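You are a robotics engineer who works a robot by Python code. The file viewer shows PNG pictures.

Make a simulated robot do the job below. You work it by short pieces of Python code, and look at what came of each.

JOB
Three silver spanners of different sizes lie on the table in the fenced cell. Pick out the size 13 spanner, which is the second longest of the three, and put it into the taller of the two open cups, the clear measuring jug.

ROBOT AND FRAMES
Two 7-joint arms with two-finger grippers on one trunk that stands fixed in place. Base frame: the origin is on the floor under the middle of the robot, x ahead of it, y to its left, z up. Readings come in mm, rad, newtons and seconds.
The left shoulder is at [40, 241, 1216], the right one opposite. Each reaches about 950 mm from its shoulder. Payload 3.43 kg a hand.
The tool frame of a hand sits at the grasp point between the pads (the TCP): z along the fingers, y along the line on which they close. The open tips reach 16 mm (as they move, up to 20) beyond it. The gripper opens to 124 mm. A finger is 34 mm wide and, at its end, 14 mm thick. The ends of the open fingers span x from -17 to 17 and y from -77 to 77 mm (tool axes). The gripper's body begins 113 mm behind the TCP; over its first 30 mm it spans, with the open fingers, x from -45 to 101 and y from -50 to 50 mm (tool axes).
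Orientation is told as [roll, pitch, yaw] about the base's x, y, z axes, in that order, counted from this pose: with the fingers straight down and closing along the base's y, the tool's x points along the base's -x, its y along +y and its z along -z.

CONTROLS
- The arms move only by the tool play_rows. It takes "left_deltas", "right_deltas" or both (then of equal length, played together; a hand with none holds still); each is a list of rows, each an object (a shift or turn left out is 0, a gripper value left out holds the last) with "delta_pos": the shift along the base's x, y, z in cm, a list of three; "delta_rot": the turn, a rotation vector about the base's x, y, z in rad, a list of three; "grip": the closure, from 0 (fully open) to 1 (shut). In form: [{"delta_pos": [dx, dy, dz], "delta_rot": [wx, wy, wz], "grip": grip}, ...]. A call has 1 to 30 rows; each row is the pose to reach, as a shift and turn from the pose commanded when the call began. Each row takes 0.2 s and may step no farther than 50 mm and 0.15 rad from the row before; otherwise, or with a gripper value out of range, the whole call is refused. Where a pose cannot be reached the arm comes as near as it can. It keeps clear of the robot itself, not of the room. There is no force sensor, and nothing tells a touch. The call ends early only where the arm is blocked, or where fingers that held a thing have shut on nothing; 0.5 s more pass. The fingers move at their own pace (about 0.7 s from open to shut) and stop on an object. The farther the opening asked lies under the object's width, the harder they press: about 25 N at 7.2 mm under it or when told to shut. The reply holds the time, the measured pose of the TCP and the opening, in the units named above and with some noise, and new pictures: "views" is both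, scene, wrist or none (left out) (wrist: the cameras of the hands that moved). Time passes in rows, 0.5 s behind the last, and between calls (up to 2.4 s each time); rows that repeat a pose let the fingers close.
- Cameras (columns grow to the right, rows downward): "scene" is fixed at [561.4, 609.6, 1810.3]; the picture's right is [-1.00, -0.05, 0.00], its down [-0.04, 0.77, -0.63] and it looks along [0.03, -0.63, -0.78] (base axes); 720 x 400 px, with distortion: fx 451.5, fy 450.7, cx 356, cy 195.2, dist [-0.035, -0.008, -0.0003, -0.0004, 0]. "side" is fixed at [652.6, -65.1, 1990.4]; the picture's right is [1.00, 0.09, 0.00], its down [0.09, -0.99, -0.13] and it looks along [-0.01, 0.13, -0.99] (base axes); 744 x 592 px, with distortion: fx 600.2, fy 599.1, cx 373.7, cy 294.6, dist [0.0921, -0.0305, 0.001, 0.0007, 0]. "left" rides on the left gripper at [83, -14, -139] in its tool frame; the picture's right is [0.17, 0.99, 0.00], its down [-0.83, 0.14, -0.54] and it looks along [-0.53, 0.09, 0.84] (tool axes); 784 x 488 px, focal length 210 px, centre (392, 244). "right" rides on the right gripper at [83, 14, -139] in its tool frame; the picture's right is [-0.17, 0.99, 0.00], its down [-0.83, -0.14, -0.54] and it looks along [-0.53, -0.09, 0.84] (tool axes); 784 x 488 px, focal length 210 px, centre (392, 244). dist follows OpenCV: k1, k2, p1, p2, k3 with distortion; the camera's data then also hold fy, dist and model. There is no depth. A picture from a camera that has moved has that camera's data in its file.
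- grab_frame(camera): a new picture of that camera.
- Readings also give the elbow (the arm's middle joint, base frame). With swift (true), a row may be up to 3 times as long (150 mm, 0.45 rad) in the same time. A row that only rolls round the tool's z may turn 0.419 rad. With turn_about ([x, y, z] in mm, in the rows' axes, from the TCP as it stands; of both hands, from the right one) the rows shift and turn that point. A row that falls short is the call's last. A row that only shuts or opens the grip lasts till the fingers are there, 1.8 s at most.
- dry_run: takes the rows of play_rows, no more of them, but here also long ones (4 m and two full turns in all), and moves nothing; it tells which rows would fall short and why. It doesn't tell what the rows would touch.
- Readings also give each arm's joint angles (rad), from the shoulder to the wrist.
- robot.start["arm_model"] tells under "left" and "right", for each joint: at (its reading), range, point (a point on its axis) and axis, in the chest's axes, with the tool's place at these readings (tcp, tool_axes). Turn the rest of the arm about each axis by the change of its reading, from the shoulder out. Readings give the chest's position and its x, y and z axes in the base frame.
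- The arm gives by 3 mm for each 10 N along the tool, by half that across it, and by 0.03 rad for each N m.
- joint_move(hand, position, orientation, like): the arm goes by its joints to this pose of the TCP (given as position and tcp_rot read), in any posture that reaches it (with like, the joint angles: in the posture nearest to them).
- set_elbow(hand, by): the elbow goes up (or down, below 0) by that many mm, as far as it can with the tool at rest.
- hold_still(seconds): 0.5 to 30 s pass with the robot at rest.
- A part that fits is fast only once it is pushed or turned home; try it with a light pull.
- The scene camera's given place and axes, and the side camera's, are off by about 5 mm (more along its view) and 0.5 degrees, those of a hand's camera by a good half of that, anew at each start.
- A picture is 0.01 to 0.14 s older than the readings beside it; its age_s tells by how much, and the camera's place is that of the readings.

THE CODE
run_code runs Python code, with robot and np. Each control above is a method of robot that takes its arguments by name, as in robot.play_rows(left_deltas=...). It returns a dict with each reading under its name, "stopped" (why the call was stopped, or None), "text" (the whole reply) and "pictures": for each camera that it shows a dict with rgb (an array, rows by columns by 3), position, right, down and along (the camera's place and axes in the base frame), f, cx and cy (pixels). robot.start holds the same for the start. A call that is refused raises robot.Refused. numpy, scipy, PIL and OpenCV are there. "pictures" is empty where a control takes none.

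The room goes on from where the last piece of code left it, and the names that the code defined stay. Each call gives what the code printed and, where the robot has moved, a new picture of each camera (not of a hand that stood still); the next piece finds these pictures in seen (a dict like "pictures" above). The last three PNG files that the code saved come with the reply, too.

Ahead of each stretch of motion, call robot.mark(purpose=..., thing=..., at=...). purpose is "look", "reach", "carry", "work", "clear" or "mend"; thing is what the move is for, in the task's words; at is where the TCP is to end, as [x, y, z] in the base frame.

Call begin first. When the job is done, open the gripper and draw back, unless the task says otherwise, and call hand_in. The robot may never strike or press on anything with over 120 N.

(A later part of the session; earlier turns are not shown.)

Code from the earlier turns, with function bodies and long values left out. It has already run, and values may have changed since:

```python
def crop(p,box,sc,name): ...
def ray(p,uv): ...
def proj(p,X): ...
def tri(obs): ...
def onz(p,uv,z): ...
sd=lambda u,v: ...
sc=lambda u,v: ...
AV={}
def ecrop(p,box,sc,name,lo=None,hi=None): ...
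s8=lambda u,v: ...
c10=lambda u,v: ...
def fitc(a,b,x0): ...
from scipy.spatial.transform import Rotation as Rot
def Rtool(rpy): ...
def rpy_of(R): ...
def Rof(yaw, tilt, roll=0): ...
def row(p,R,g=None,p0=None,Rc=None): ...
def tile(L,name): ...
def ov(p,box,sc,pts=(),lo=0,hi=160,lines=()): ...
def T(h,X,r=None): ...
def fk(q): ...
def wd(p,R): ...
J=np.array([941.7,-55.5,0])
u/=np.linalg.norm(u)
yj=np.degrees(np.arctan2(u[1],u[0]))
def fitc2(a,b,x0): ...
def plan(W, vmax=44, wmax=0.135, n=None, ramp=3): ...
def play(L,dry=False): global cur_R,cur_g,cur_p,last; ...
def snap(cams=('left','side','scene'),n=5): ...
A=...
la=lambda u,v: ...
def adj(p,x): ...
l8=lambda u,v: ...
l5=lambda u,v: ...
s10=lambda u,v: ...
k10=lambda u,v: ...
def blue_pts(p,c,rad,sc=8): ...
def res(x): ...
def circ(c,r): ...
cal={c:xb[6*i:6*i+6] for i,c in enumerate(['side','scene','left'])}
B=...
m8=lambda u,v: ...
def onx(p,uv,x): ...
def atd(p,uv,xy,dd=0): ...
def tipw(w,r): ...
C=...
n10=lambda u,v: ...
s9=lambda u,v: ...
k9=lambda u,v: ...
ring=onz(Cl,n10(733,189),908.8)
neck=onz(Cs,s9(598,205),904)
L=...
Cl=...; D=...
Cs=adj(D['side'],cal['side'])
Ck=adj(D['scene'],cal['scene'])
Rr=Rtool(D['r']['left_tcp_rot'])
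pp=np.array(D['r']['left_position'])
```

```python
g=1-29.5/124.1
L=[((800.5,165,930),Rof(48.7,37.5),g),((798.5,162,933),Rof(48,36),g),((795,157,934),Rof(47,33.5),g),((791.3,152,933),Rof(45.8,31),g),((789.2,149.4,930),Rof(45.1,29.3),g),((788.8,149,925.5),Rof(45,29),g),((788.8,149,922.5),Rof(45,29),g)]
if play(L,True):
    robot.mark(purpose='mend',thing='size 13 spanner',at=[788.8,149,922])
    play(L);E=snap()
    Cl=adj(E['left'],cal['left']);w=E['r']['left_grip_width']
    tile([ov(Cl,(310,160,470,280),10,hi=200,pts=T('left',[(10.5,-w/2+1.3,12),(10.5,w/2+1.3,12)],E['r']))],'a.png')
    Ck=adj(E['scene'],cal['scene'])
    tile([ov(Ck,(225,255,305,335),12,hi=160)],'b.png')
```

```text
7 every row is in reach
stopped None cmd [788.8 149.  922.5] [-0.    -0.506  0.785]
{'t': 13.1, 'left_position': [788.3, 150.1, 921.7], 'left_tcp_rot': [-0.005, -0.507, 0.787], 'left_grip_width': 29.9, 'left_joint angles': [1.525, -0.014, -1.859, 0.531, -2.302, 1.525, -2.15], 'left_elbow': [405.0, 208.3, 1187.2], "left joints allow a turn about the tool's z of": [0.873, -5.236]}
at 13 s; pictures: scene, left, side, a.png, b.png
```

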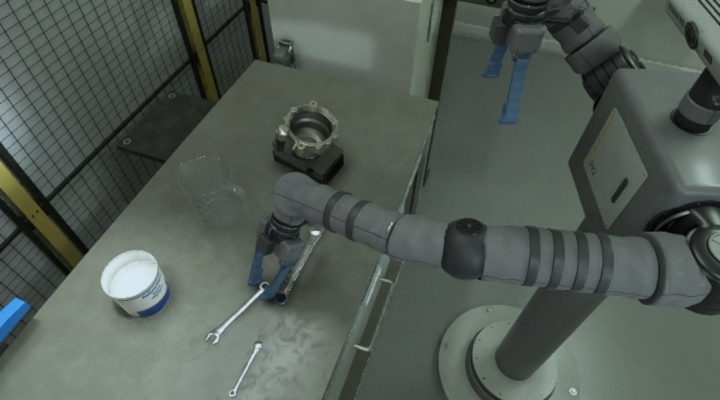

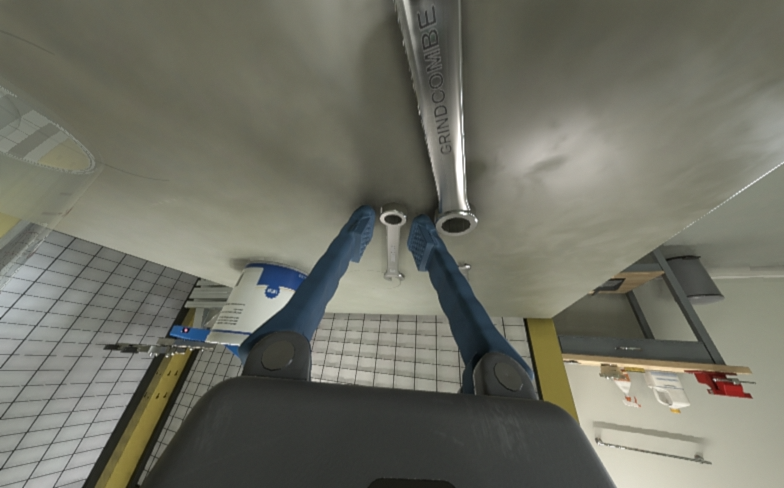

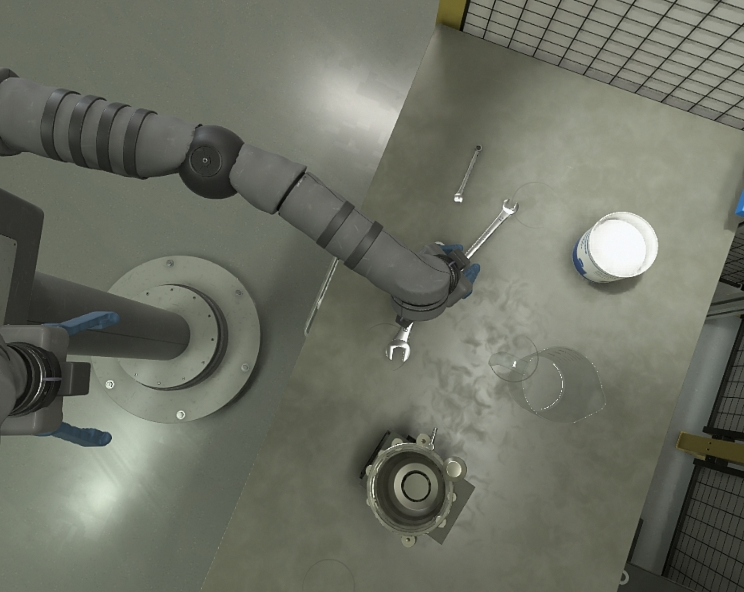

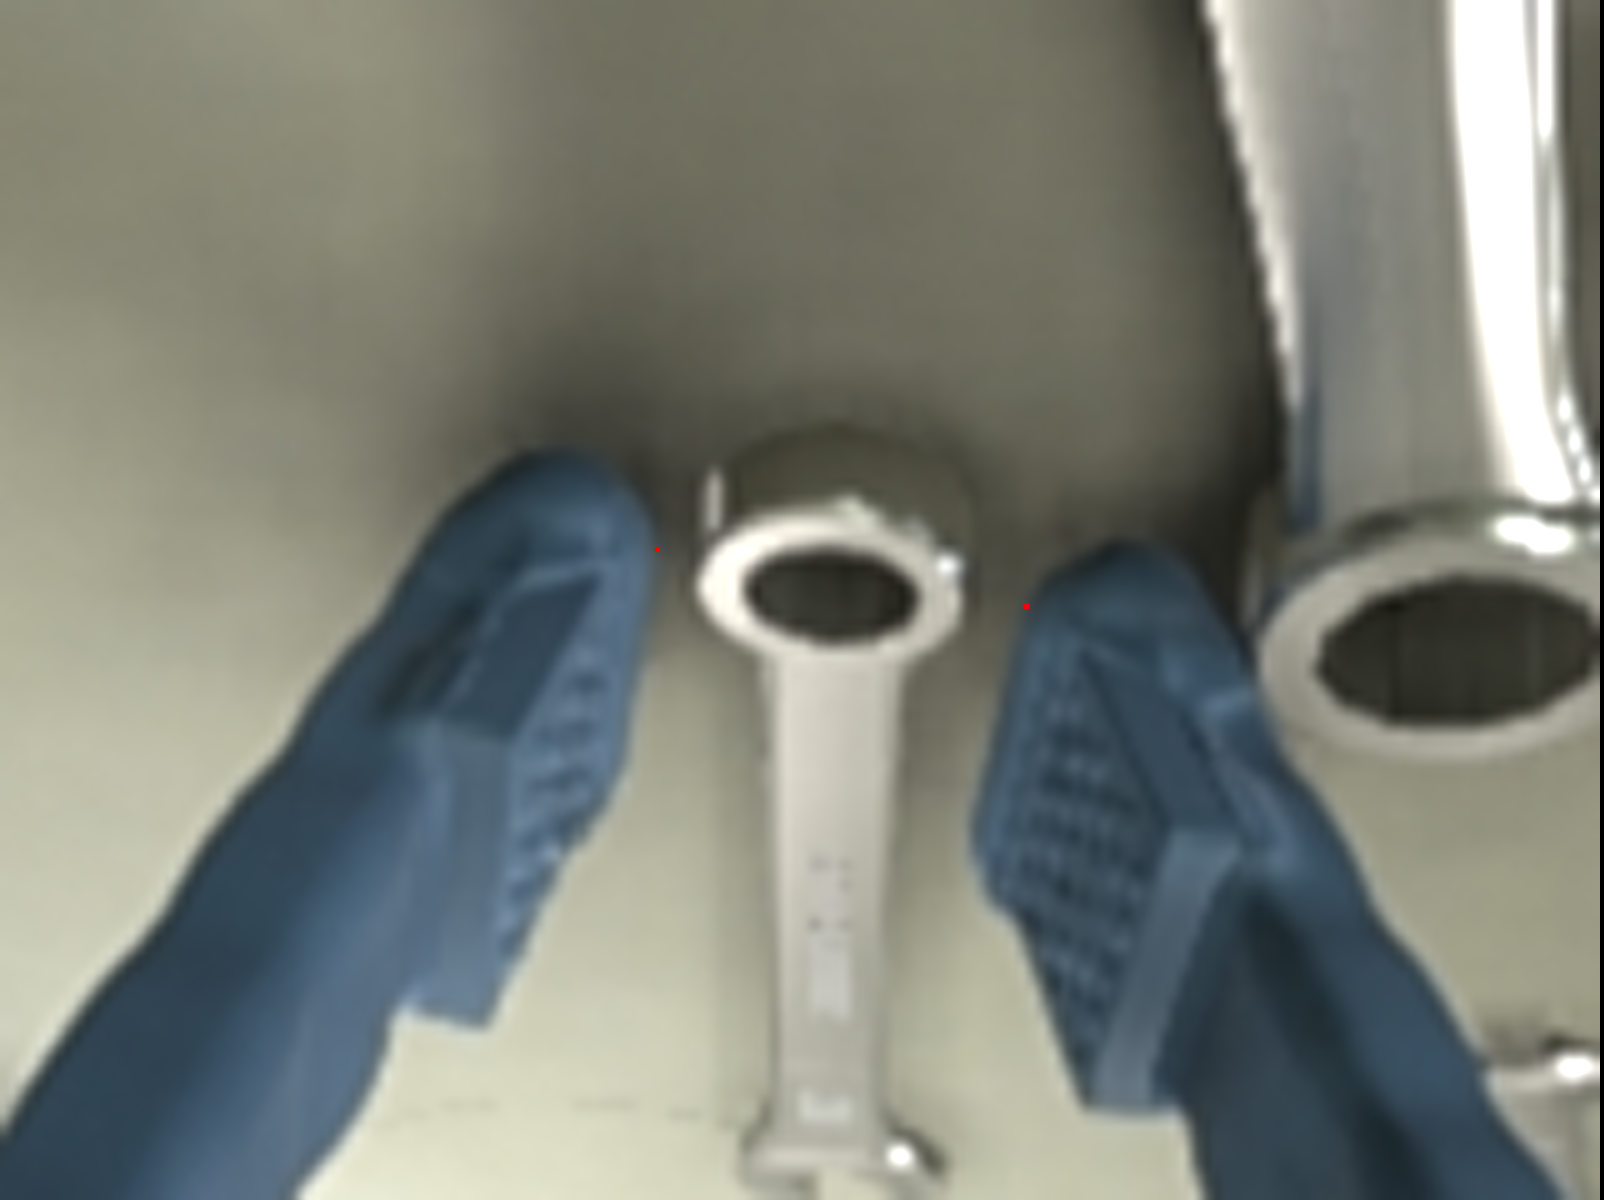

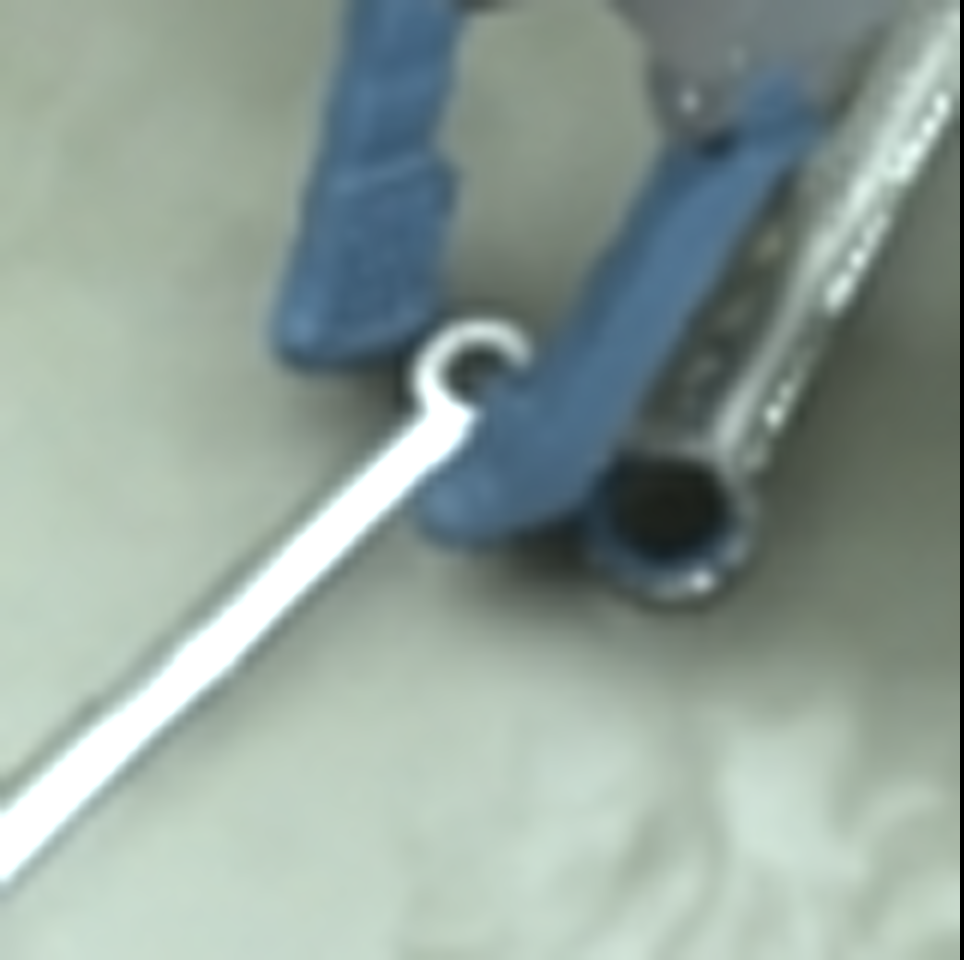

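```python
k12=lambda u,v:(u/12+225-.5,v/12+255-.5)
rg=tri([(Cl,n10(832,596)),(Ck,k12(477,376))]);print(rg,onz(Cl,n10(832,596),908.8))
print('S',T('left',(10.5,0,12),E['r']))
for zz in (907.5,908,908.8): print(zz,onz(Cl,n10(832,596),zz),np.linalg.norm(onz(Cl,n10(697,583),zz)-onz(Cl,n10(965,608),zz)))
print(tri([(Cl,n10(832,596)),(adj(C['left'],cal['left']),n10(733,189))]))
print(fk(E['r']['left_joint angles'])[0],fk(D['r']['left_joint angles'])[0],fk(C['r']['left_joint angles'])[0],fk(B['r']['left_joint angles'])[0],fk(A['r']['left_joint angles'])[0])
def sph(c,r,p):
    v=c-p['position'];v/=np.linalg.norm(v);a=np.cross(v,[0,0,1.]);a/=np.linalg.norm(a);b=np.cross(v,a);t=np.linspace(0,2*np.pi,40)
    return c+r*(np.outer(np.cos(t),a)+np.outer(np.sin(t),b))
cs=T('left',[(x,s*(w/2+7),12) for x in(-10.5,10.5) for s in(-1,1)],E['r'])
tile([ov(Ck,(240,270,290,310),20,hi=160,lines=[sph(c,7,Ck) for c in cs]+[circ(rg[0],10.5)])],'b.png')
```

```text
(array([785.4, 147.1, 908.9]), [0.5, 0.5]) [784.8 147.2 908.8]
S [[785.976 147.683 906.111]]
907.5 [786.  148.6 907.5] 21.411445537375496
908 [785.6 148.1 908. ] 21.333541665649427
908.8 [784.8 147.2 908.8] 21.130309983528395
(array([782. , 143.9, 911.7]), [0.2, 0.2])
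[788.72  149.906 922.334] [800.65  167.077 926.252] [814.238 188.514 923.166] [856.698 183.936 926.517] [844.374 175.414 990.076]
at 13 s; pictures: b.png
```

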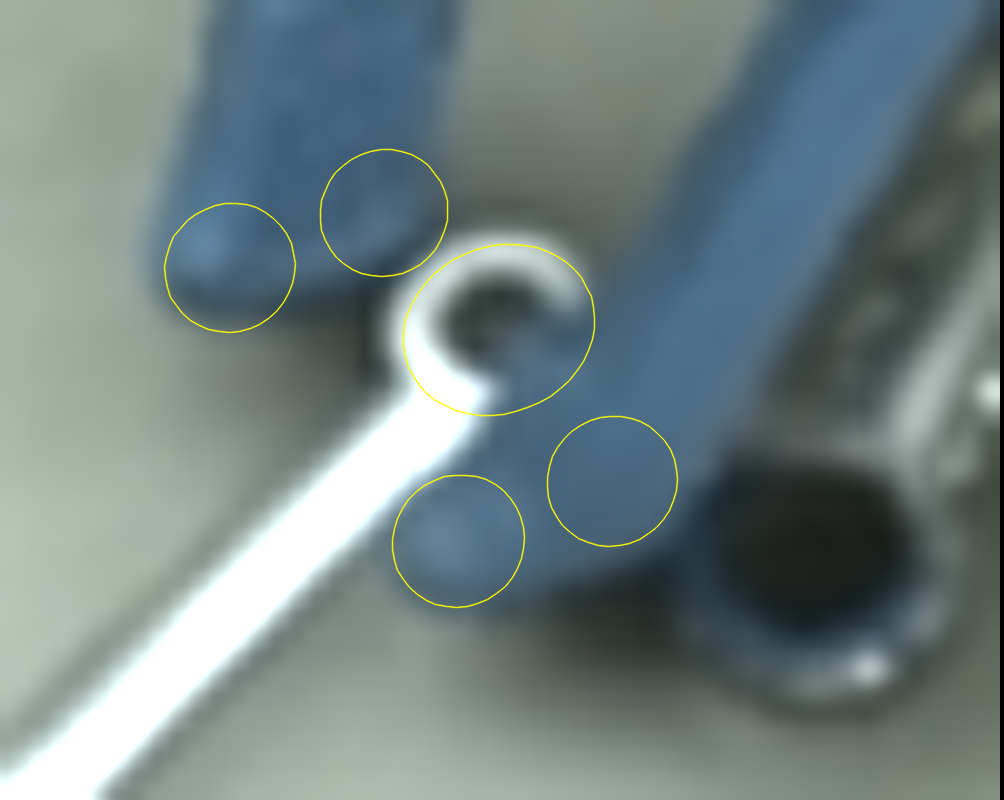

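```python
L=[((789.2,148.3,920.8),Rof(45,29),0.83),((789.2,148.3,920.8),Rof(45,29),1.0)]
robot.mark(purpose='reach',thing='size 13 spanner',at=[789.2,148.3,920.8])
play(L);Fp=snap()
Cl=adj(Fp['left'],cal['left']);w=Fp['r']['left_grip_width']
tile([ov(Cl,(310,175,470,295),10,hi=200)],'a.png')
print(fk(Fp['r']['left_joint angles'])[0])
```

```text
stopped None cmd [789.2 148.3 920.8] [-0.    -0.506  0.785]
{'t': 14.0, 'left_position': [789.5, 150.8, 921.6], 'left_tcp_rot': [-0.004, -0.507, 0.787], 'left_grip_width': 19.2, 'left_joint angles': [1.524, -0.014, -1.859, 0.529, -2.302, 1.525, -2.15], 'left_elbow': [405.0, 208.3, 1187.2], "left joints allow a turn about the tool's z of": [0.873, -5.236]}
[788.686 150.662 921.799]
at 14 s; pictures: scene, left, side, a.png
```

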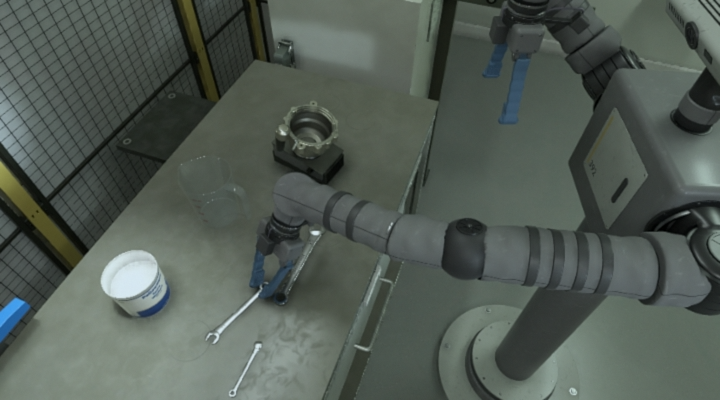

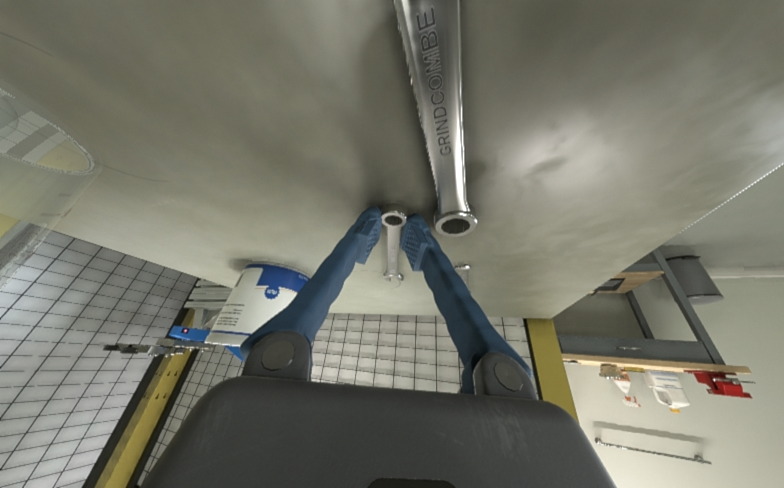

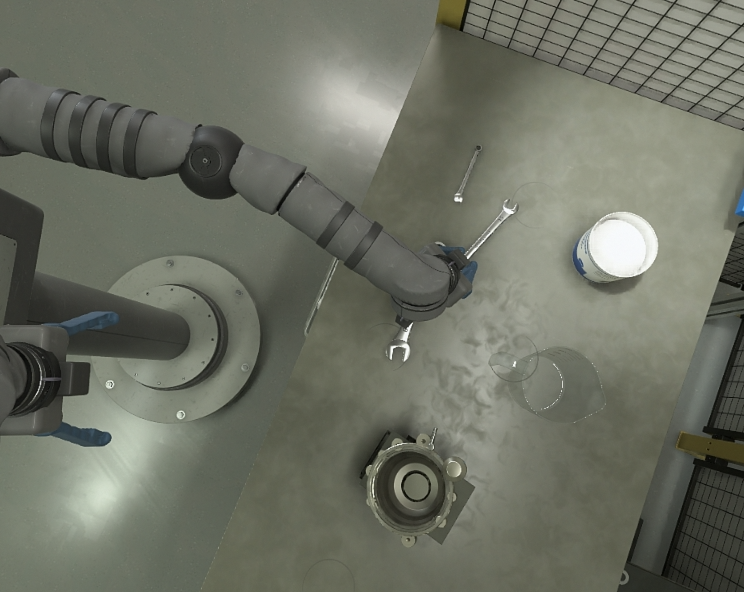

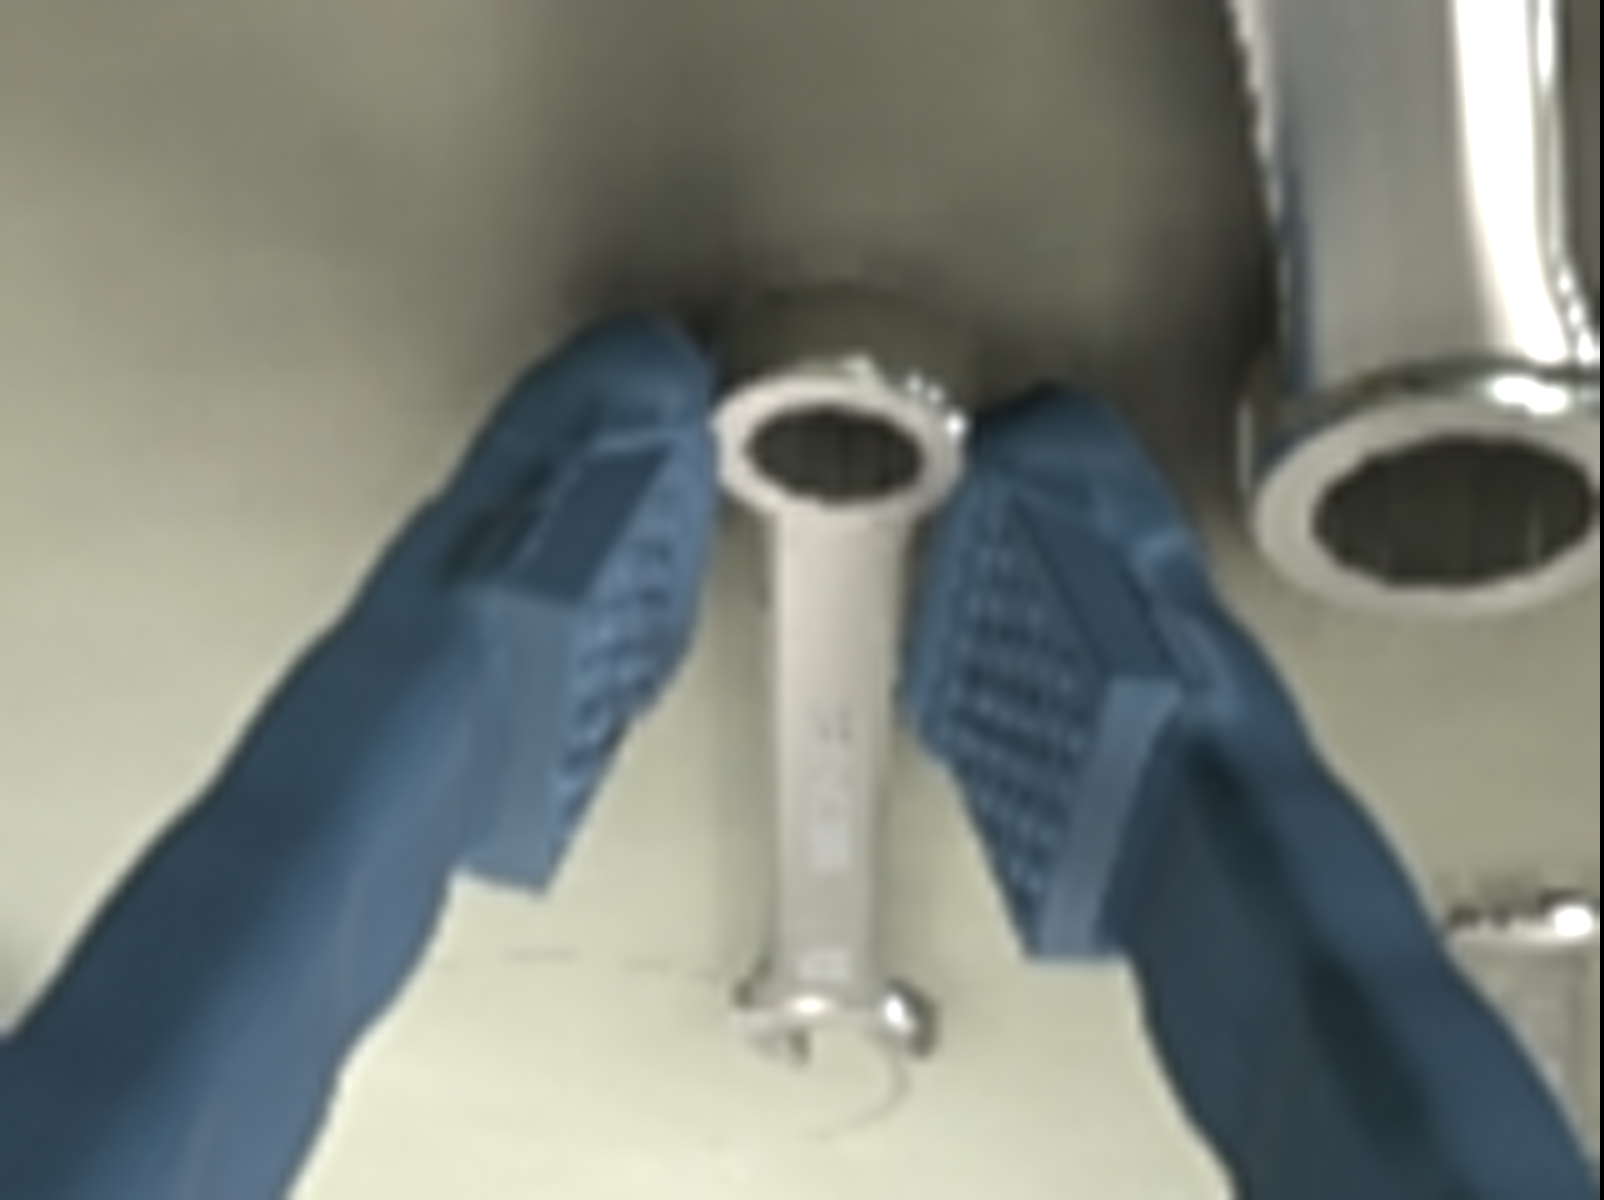

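```python
L=plan([((793,152,968),Rof(44,30),1.0)],vmax=12,ramp=2)
robot.mark(purpose='carry',thing='size 13 spanner',at=[912,-45,1060])
play(L);Gp=snap()
Cl=adj(Gp['left'],cal['left']);Ck=adj(Gp['scene'],cal['scene'])
tile([ov(Cl,(330,175,450,295),8,hi=200),ov(Ck,(180,240,300,360),8,hi=200)],'a.png')
```

```text
stopped None cmd [793. 152. 968.] [-0.    -0.524  0.768]
{'t': 15.7, 'left_position': [793.8, 153.8, 967.4], 'left_tcp_rot': [-0.007, -0.522, 0.77], 'left_grip_width': 18.2, 'left_joint angles': [1.602, 0.014, -1.869, 0.588, -2.29, 1.574, -2.185], 'left_elbow': [407.5, 216.1, 1219.7], "left joints allow a turn about the tool's z of": [0.873, -5.236]}
at 16 s; pictures: scene, left, side, a.png
```

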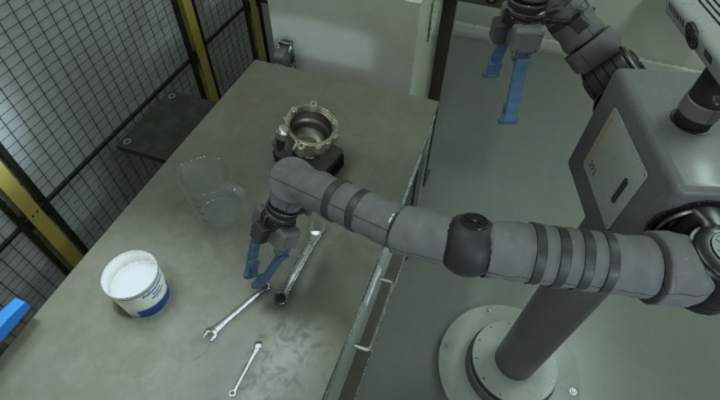

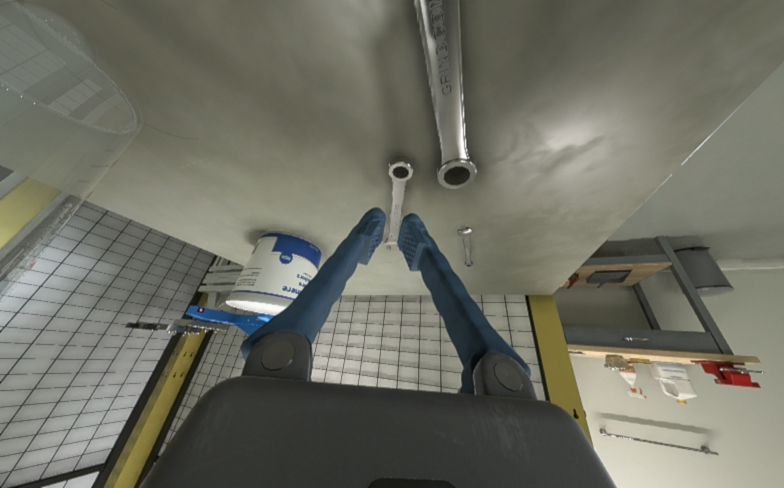

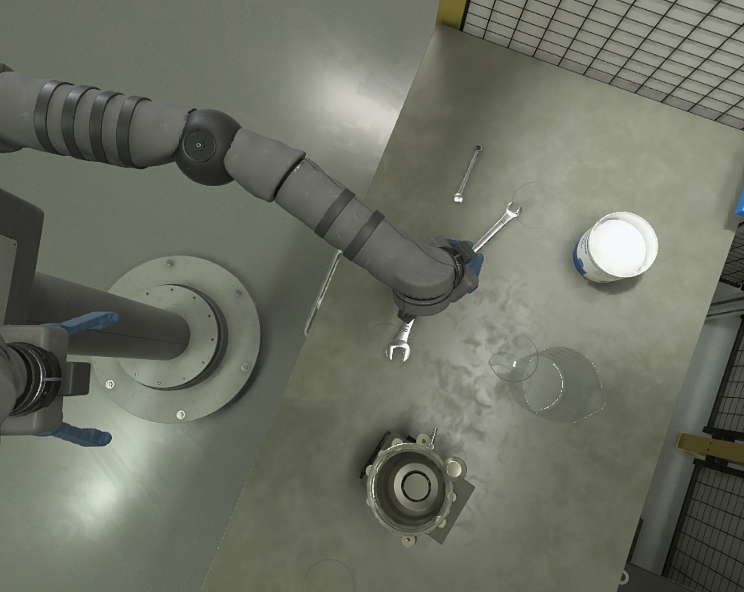

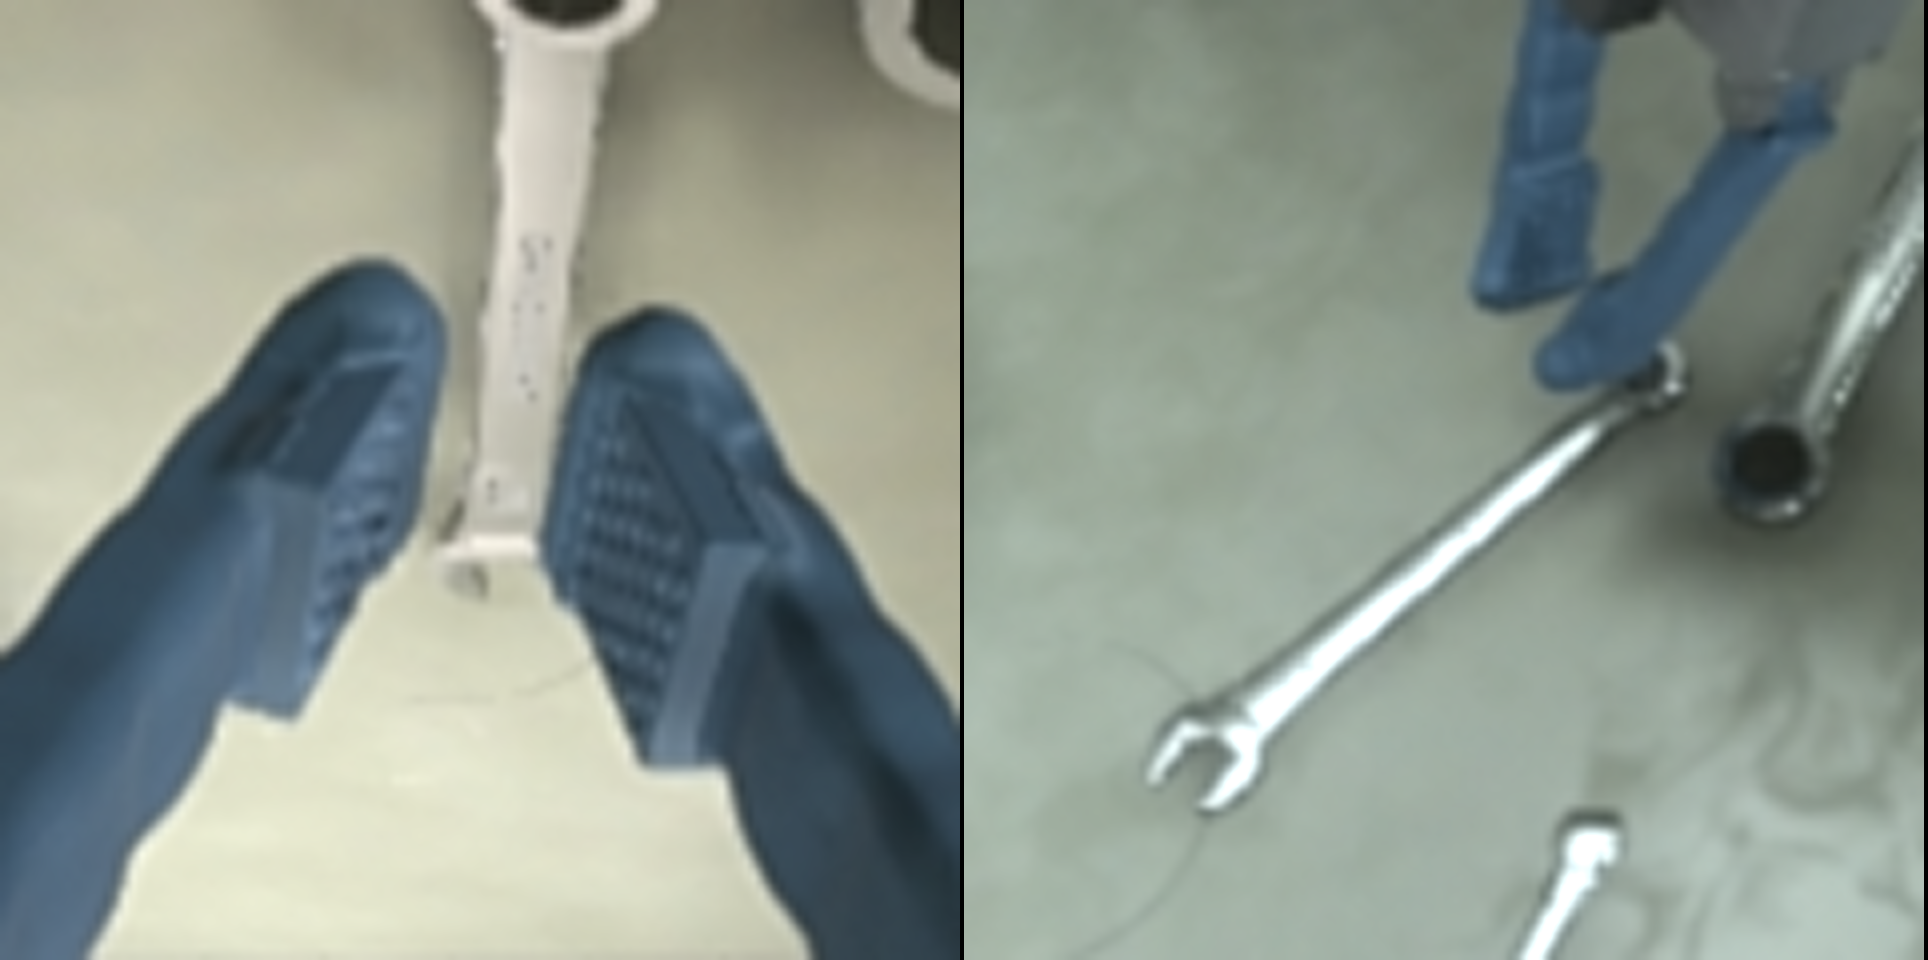

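```python
H=snap()
Cl=adj(H['left'],cal['left']);Ck=adj(H['scene'],cal['scene']);Cs=adj(H['side'],cal['side'])
S0=adj(AV['side'],cal['side']);K0=adj(AV['scene'],cal['scene'])
for q in [(437,25),(400,116),(370,190),(340,262),(300,358)]: print('side edge',onz(S0,q,899.5))
for q in [(438,101),(325,400)]: print('scene edge',onz(K0,q,899.5))
print('handle',tri([(S0,(341,250)),(K0,(369,349))]),tri([(S0,(307,333)),(K0,(392,282))]))
tile([ov(Cl,(370,140,490,275),8,hi=200),ov(Cs,(440,180,540,290),9,hi=200)],'a.png')
tile([ov(S0,(290,110,420,340),5,hi=160),ov(K0,(310,240,420,400),7,hi=160)],'b.png')
```

```text
side edge [714.2 609.6 899.5]
side edge [658.3 424.9 899.5]
side edge [614.  277.2 899.5]
side edge [570.5 136.5 899.5]
side edge [515.  -44.4 899.5]
scene edge [ 361.4 -523.2  899.5]
scene edge [630.1 375.6 899.5]
handle (array([551.5, 199.5, 700.6]), [3.9, 3.9]) (array([495.7,  12.7, 705. ]), [4.1, 4.1])
at 16 s; pictures: a.png, b.png
```

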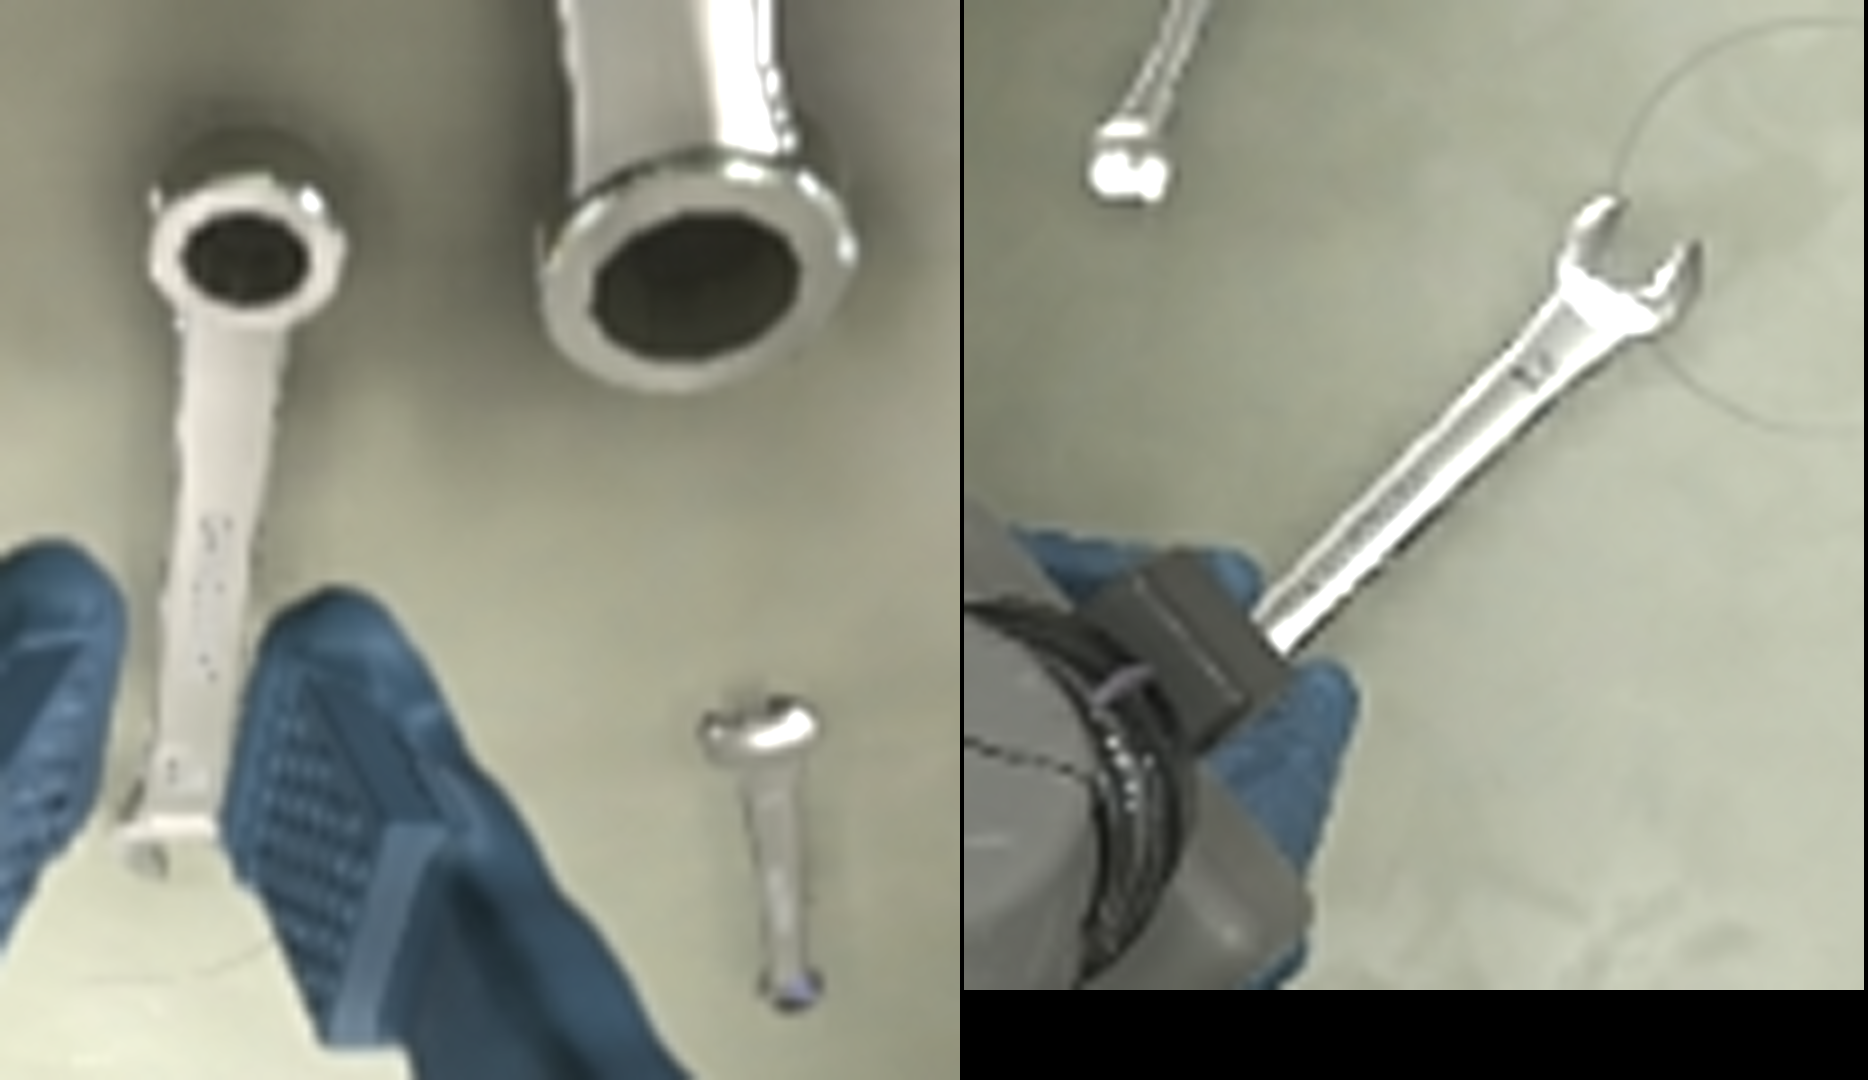

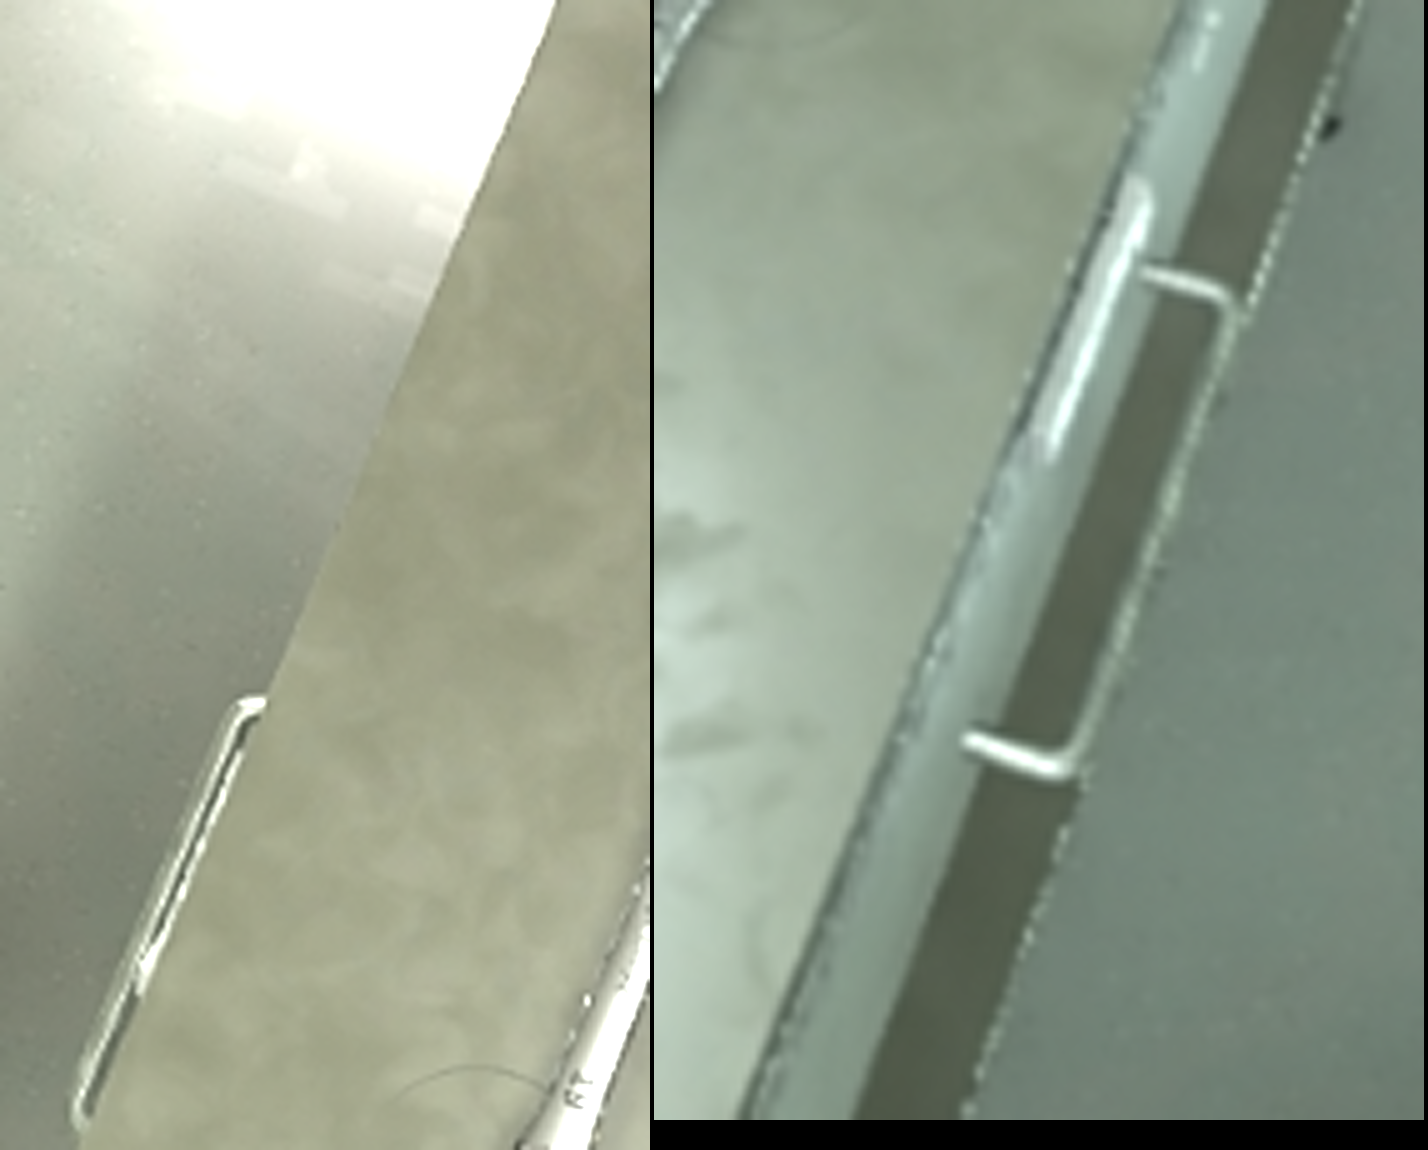

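```python
p8=lambda u,v:(u/8+370-.5,v/8+140-.5)
q9=lambda u,v:((u-964)/9+440-.5,v/9+180-.5)
ring=onz(Cl,p8(246,259),908.8);big=onz(Cl,p8(698,282),912);print(ring,big,np.linalg.norm(onz(Cl,p8(540,300),912)-onz(Cl,p8(857,262),912)))
print('ring scene',onz(Ck,((1650-964)/8+179.5,375/8+239.5),908.8))
neck=onz(Cs,q9(1590,323),904);print(neck,onz(Cs,q9(1275,635),905),np.degrees(np.arctan2(*(neck-ring)[1::-1])))
print('small jaw',onz(Cs,q9(1100,203),902),onz(Cs,q9(1160,203),902))
for q in [(555,0),(470,203),(428,305),(350,497),(267,703),(180,915)]: print('side',onz(S0,(q[0]/5+289.5,q[1]/5+109.5),899.5))
for q in [(1176,0),(1075,255),(900,700),(738,1110)]: print('scene',onz(K0,((q[0]-654)/7+309.5,q[1]/7+239.5),899.5))
W=[((783,154,922),Rof(25,35)),((792,190,922),Rof(18,35)),((770,217,922),Rof(3,35)),((650,218,922),Rof(0,35)),((555,218,920),Rof(0,35))]
for a in (30,60,90):
    R=Rot.from_euler('x',-a,degrees=True).as_matrix()@Rof(0,35);W.append((np.array([572,218,903])-10*R[:,2],R))
print(R.round(2),Rof(-55,90,-90).round(2))
W+=[((575,222,980),Rof(-52,85,-95)),((740,110,1140),Rof(-35,78,-150)),(J-28*u+[0,0,1215],Rof(yj,70,-180)),(J-28*u+[0,0,1130],Rof(yj,70,-180)),(J-28*u+[0,0,1052],Rof(yj,70,-180))]
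print(robot.dry_run(left_deltas=[row(*w) for w in W])['text'])
```

```text
[784.5 147.  908.8] [744.9 172.6 912. ] 31.408597549078802
ring scene [783.5 148.  908.8]
[873. 248. 904.] [813.3 177.8 905. ] 48.77393769233539
small jaw [772.3 266.1 902. ] [784.5 267.  902. ]
side [658.3 437.7 899.5]
side [632.8 356.1 899.5]
side [620.4 315.4 899.5]
side [597.6 239.5 899.5]
side [573.9 159.2 899.5]
side [549.3  77.8 899.5]
scene [523.3   3.7 899.5]
scene [554.5 104.1 899.5]
scene [600.9 254.9 899.5]
scene [637.1 372.5 899.5]
[[-0.82  0.    0.57]
 [-0.57  0.   -0.82]
 [-0.   -1.   -0.  ]] [[-0.82  0.    0.57]
 [-0.57  0.   -0.82]
 [-0.   -1.   -0.  ]]
every row is in reach
at 16 s; pictures: scene, side
```

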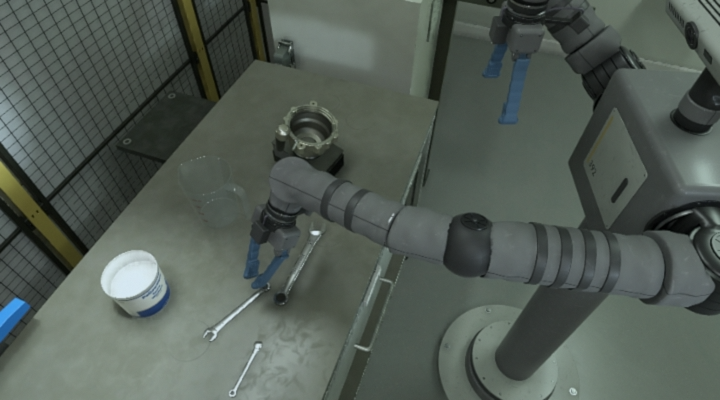

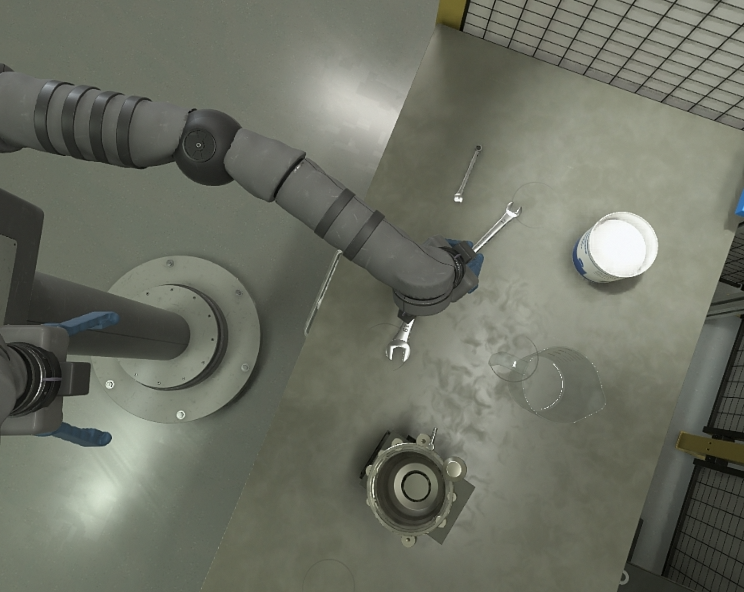

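```python
off=np.array([0.3,1.6,0])
def atring(x,y,yaw,z=922.4):
    f=np.array([np.cos(np.radians(yaw)),np.sin(np.radians(yaw)),0])
    return np.array([x,y,z])+2.65*f-off,Rof(yaw,33)
g1=1-30/124.1;g2=1-18.3/124.1
L=[(p,R,g1) for p,R,_ in plan([(*atring(785.5,146.5,40.5,936),g1),(*atring(785.3,146.2,40),g1)],vmax=12,ramp=2)]
L.append((L[-1][0],L[-1][1],g2))
robot.mark(purpose='mend',thing='size 13 spanner',at=list(L[-1][0]))
r=play(L)
if r['stopped'] is None and 18.9<r['left_grip_width']<22:
    L=plan([(*atring(*a),g2) for a in [(791,170,30),(790,198,16),(772,216,4),(735,219,-2),(612,219,-5)]],vmax=20,ramp=3)
    if play(L,True):
        robot.mark(purpose='work',thing='size 13 spanner',at=list(L[-1][0]))
        play(L)
I=snap()
Cl=adj(I['left'],cal['left']);Ck=adj(I['scene'],cal['scene']);Cs=adj(I['side'],cal['side'])
tile([ov(Cl,(330,175,450,295),8,hi=200),ov(Ck,(245,250,375,370),8,hi=200)],'a.png')
```

```text
stopped None cmd [787.  146.3 922.4] [ 0.    -0.576  0.698]
{'t': 18.1, 'left_position': [787.5, 148.0, 921.9], 'left_tcp_rot': [0.0, -0.577, 0.7], 'left_grip_width': 19.6, 'left_joint angles': [1.552, 0.058, -1.906, 0.726, -2.354, 1.485, -2.059], 'left_elbow': [405.3, 230.4, 1197.9], "left joints allow a turn about the tool's z of": [1.047, -5.236]}
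16 every row is in reach
stopped None cmd [614.3 217.2 922.4] [ 0.    -0.576 -0.087]
{'t': 21.7, 'left_position': [615.2, 217.5, 922.4], 'left_tcp_rot': [0.0, -0.582, -0.086], 'left_grip_width': 19.1, 'left_joint angles': [1.62, 0.853, -1.888, 1.932, -2.541, 1.213, -2.246], 'left_elbow': [304.4, 499.5, 1219.3], "left joints allow a turn about the tool's z of": [1.222, -5.76]}
at 22 s; pictures: scene, left, side
```

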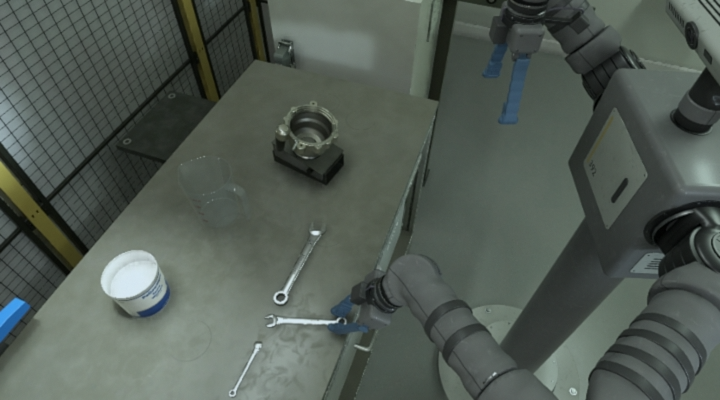

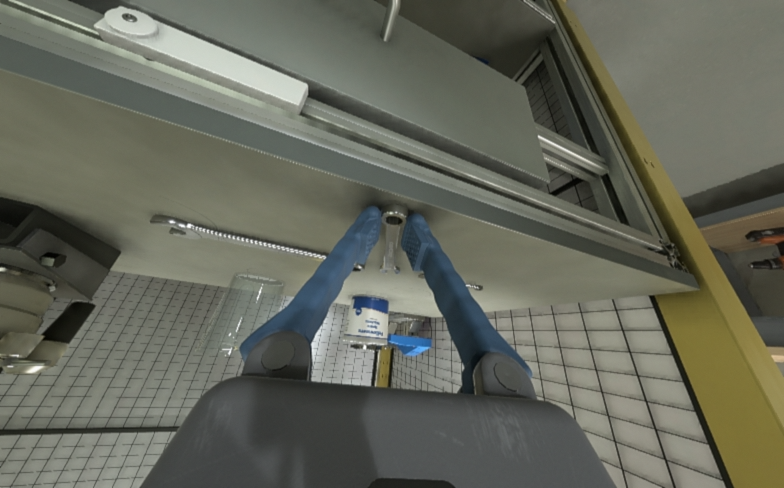

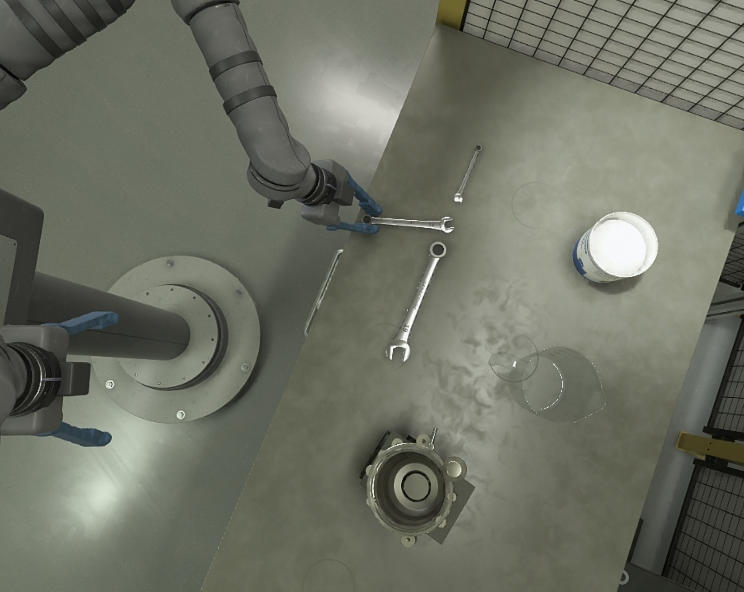

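```python
print('ring',onz(Cl,(394.5,220),908.8),onz(Cs,(367,219),908.8),'neck',onz(Cs,(438,224.5),904))
for q in [(300,163),(460,214),(560,246)]: print(onz(Cl,q,899.5))
L=plan([(*atring(578,219,-5),g2),(*atring(542.5,219,-5,919.2),g2)],vmax=16,ramp=2)
robot.mark(purpose='work',thing='size 13 spanner',at=list(L[-1][0]))
play(L)
Jp=snap()
Cl=adj(Jp['left'],cal['left']);Ck=adj(Jp['scene'],cal['scene']);Cs=adj(Jp['side'],cal['side'])
```

```text
ring [611.6 220.6 908.8] [613.5 219.  908.8] neck [744.6 220.6 904. ]
[571.1 157.5 899.5]
[607.1 271.4 899.5]
[641.3 378.9 899.5]
stopped None cmd [544.8 217.2 919.2] [ 0.    -0.576 -0.087]
{'t': 23.4, 'left_position': [545.3, 219.1, 918.5], 'left_tcp_rot': [0.0, -0.58, -0.086], 'left_grip_width': 18.6, 'left_joint angles': [1.628, 0.948, -1.925, 2.171, -2.679, 1.316, -2.142], 'left_elbow': [275.0, 523.4, 1219.8], "left joints allow a turn about the tool's z of": [1.396, -5.411]}
at 23 s; pictures: scene, left, side
```

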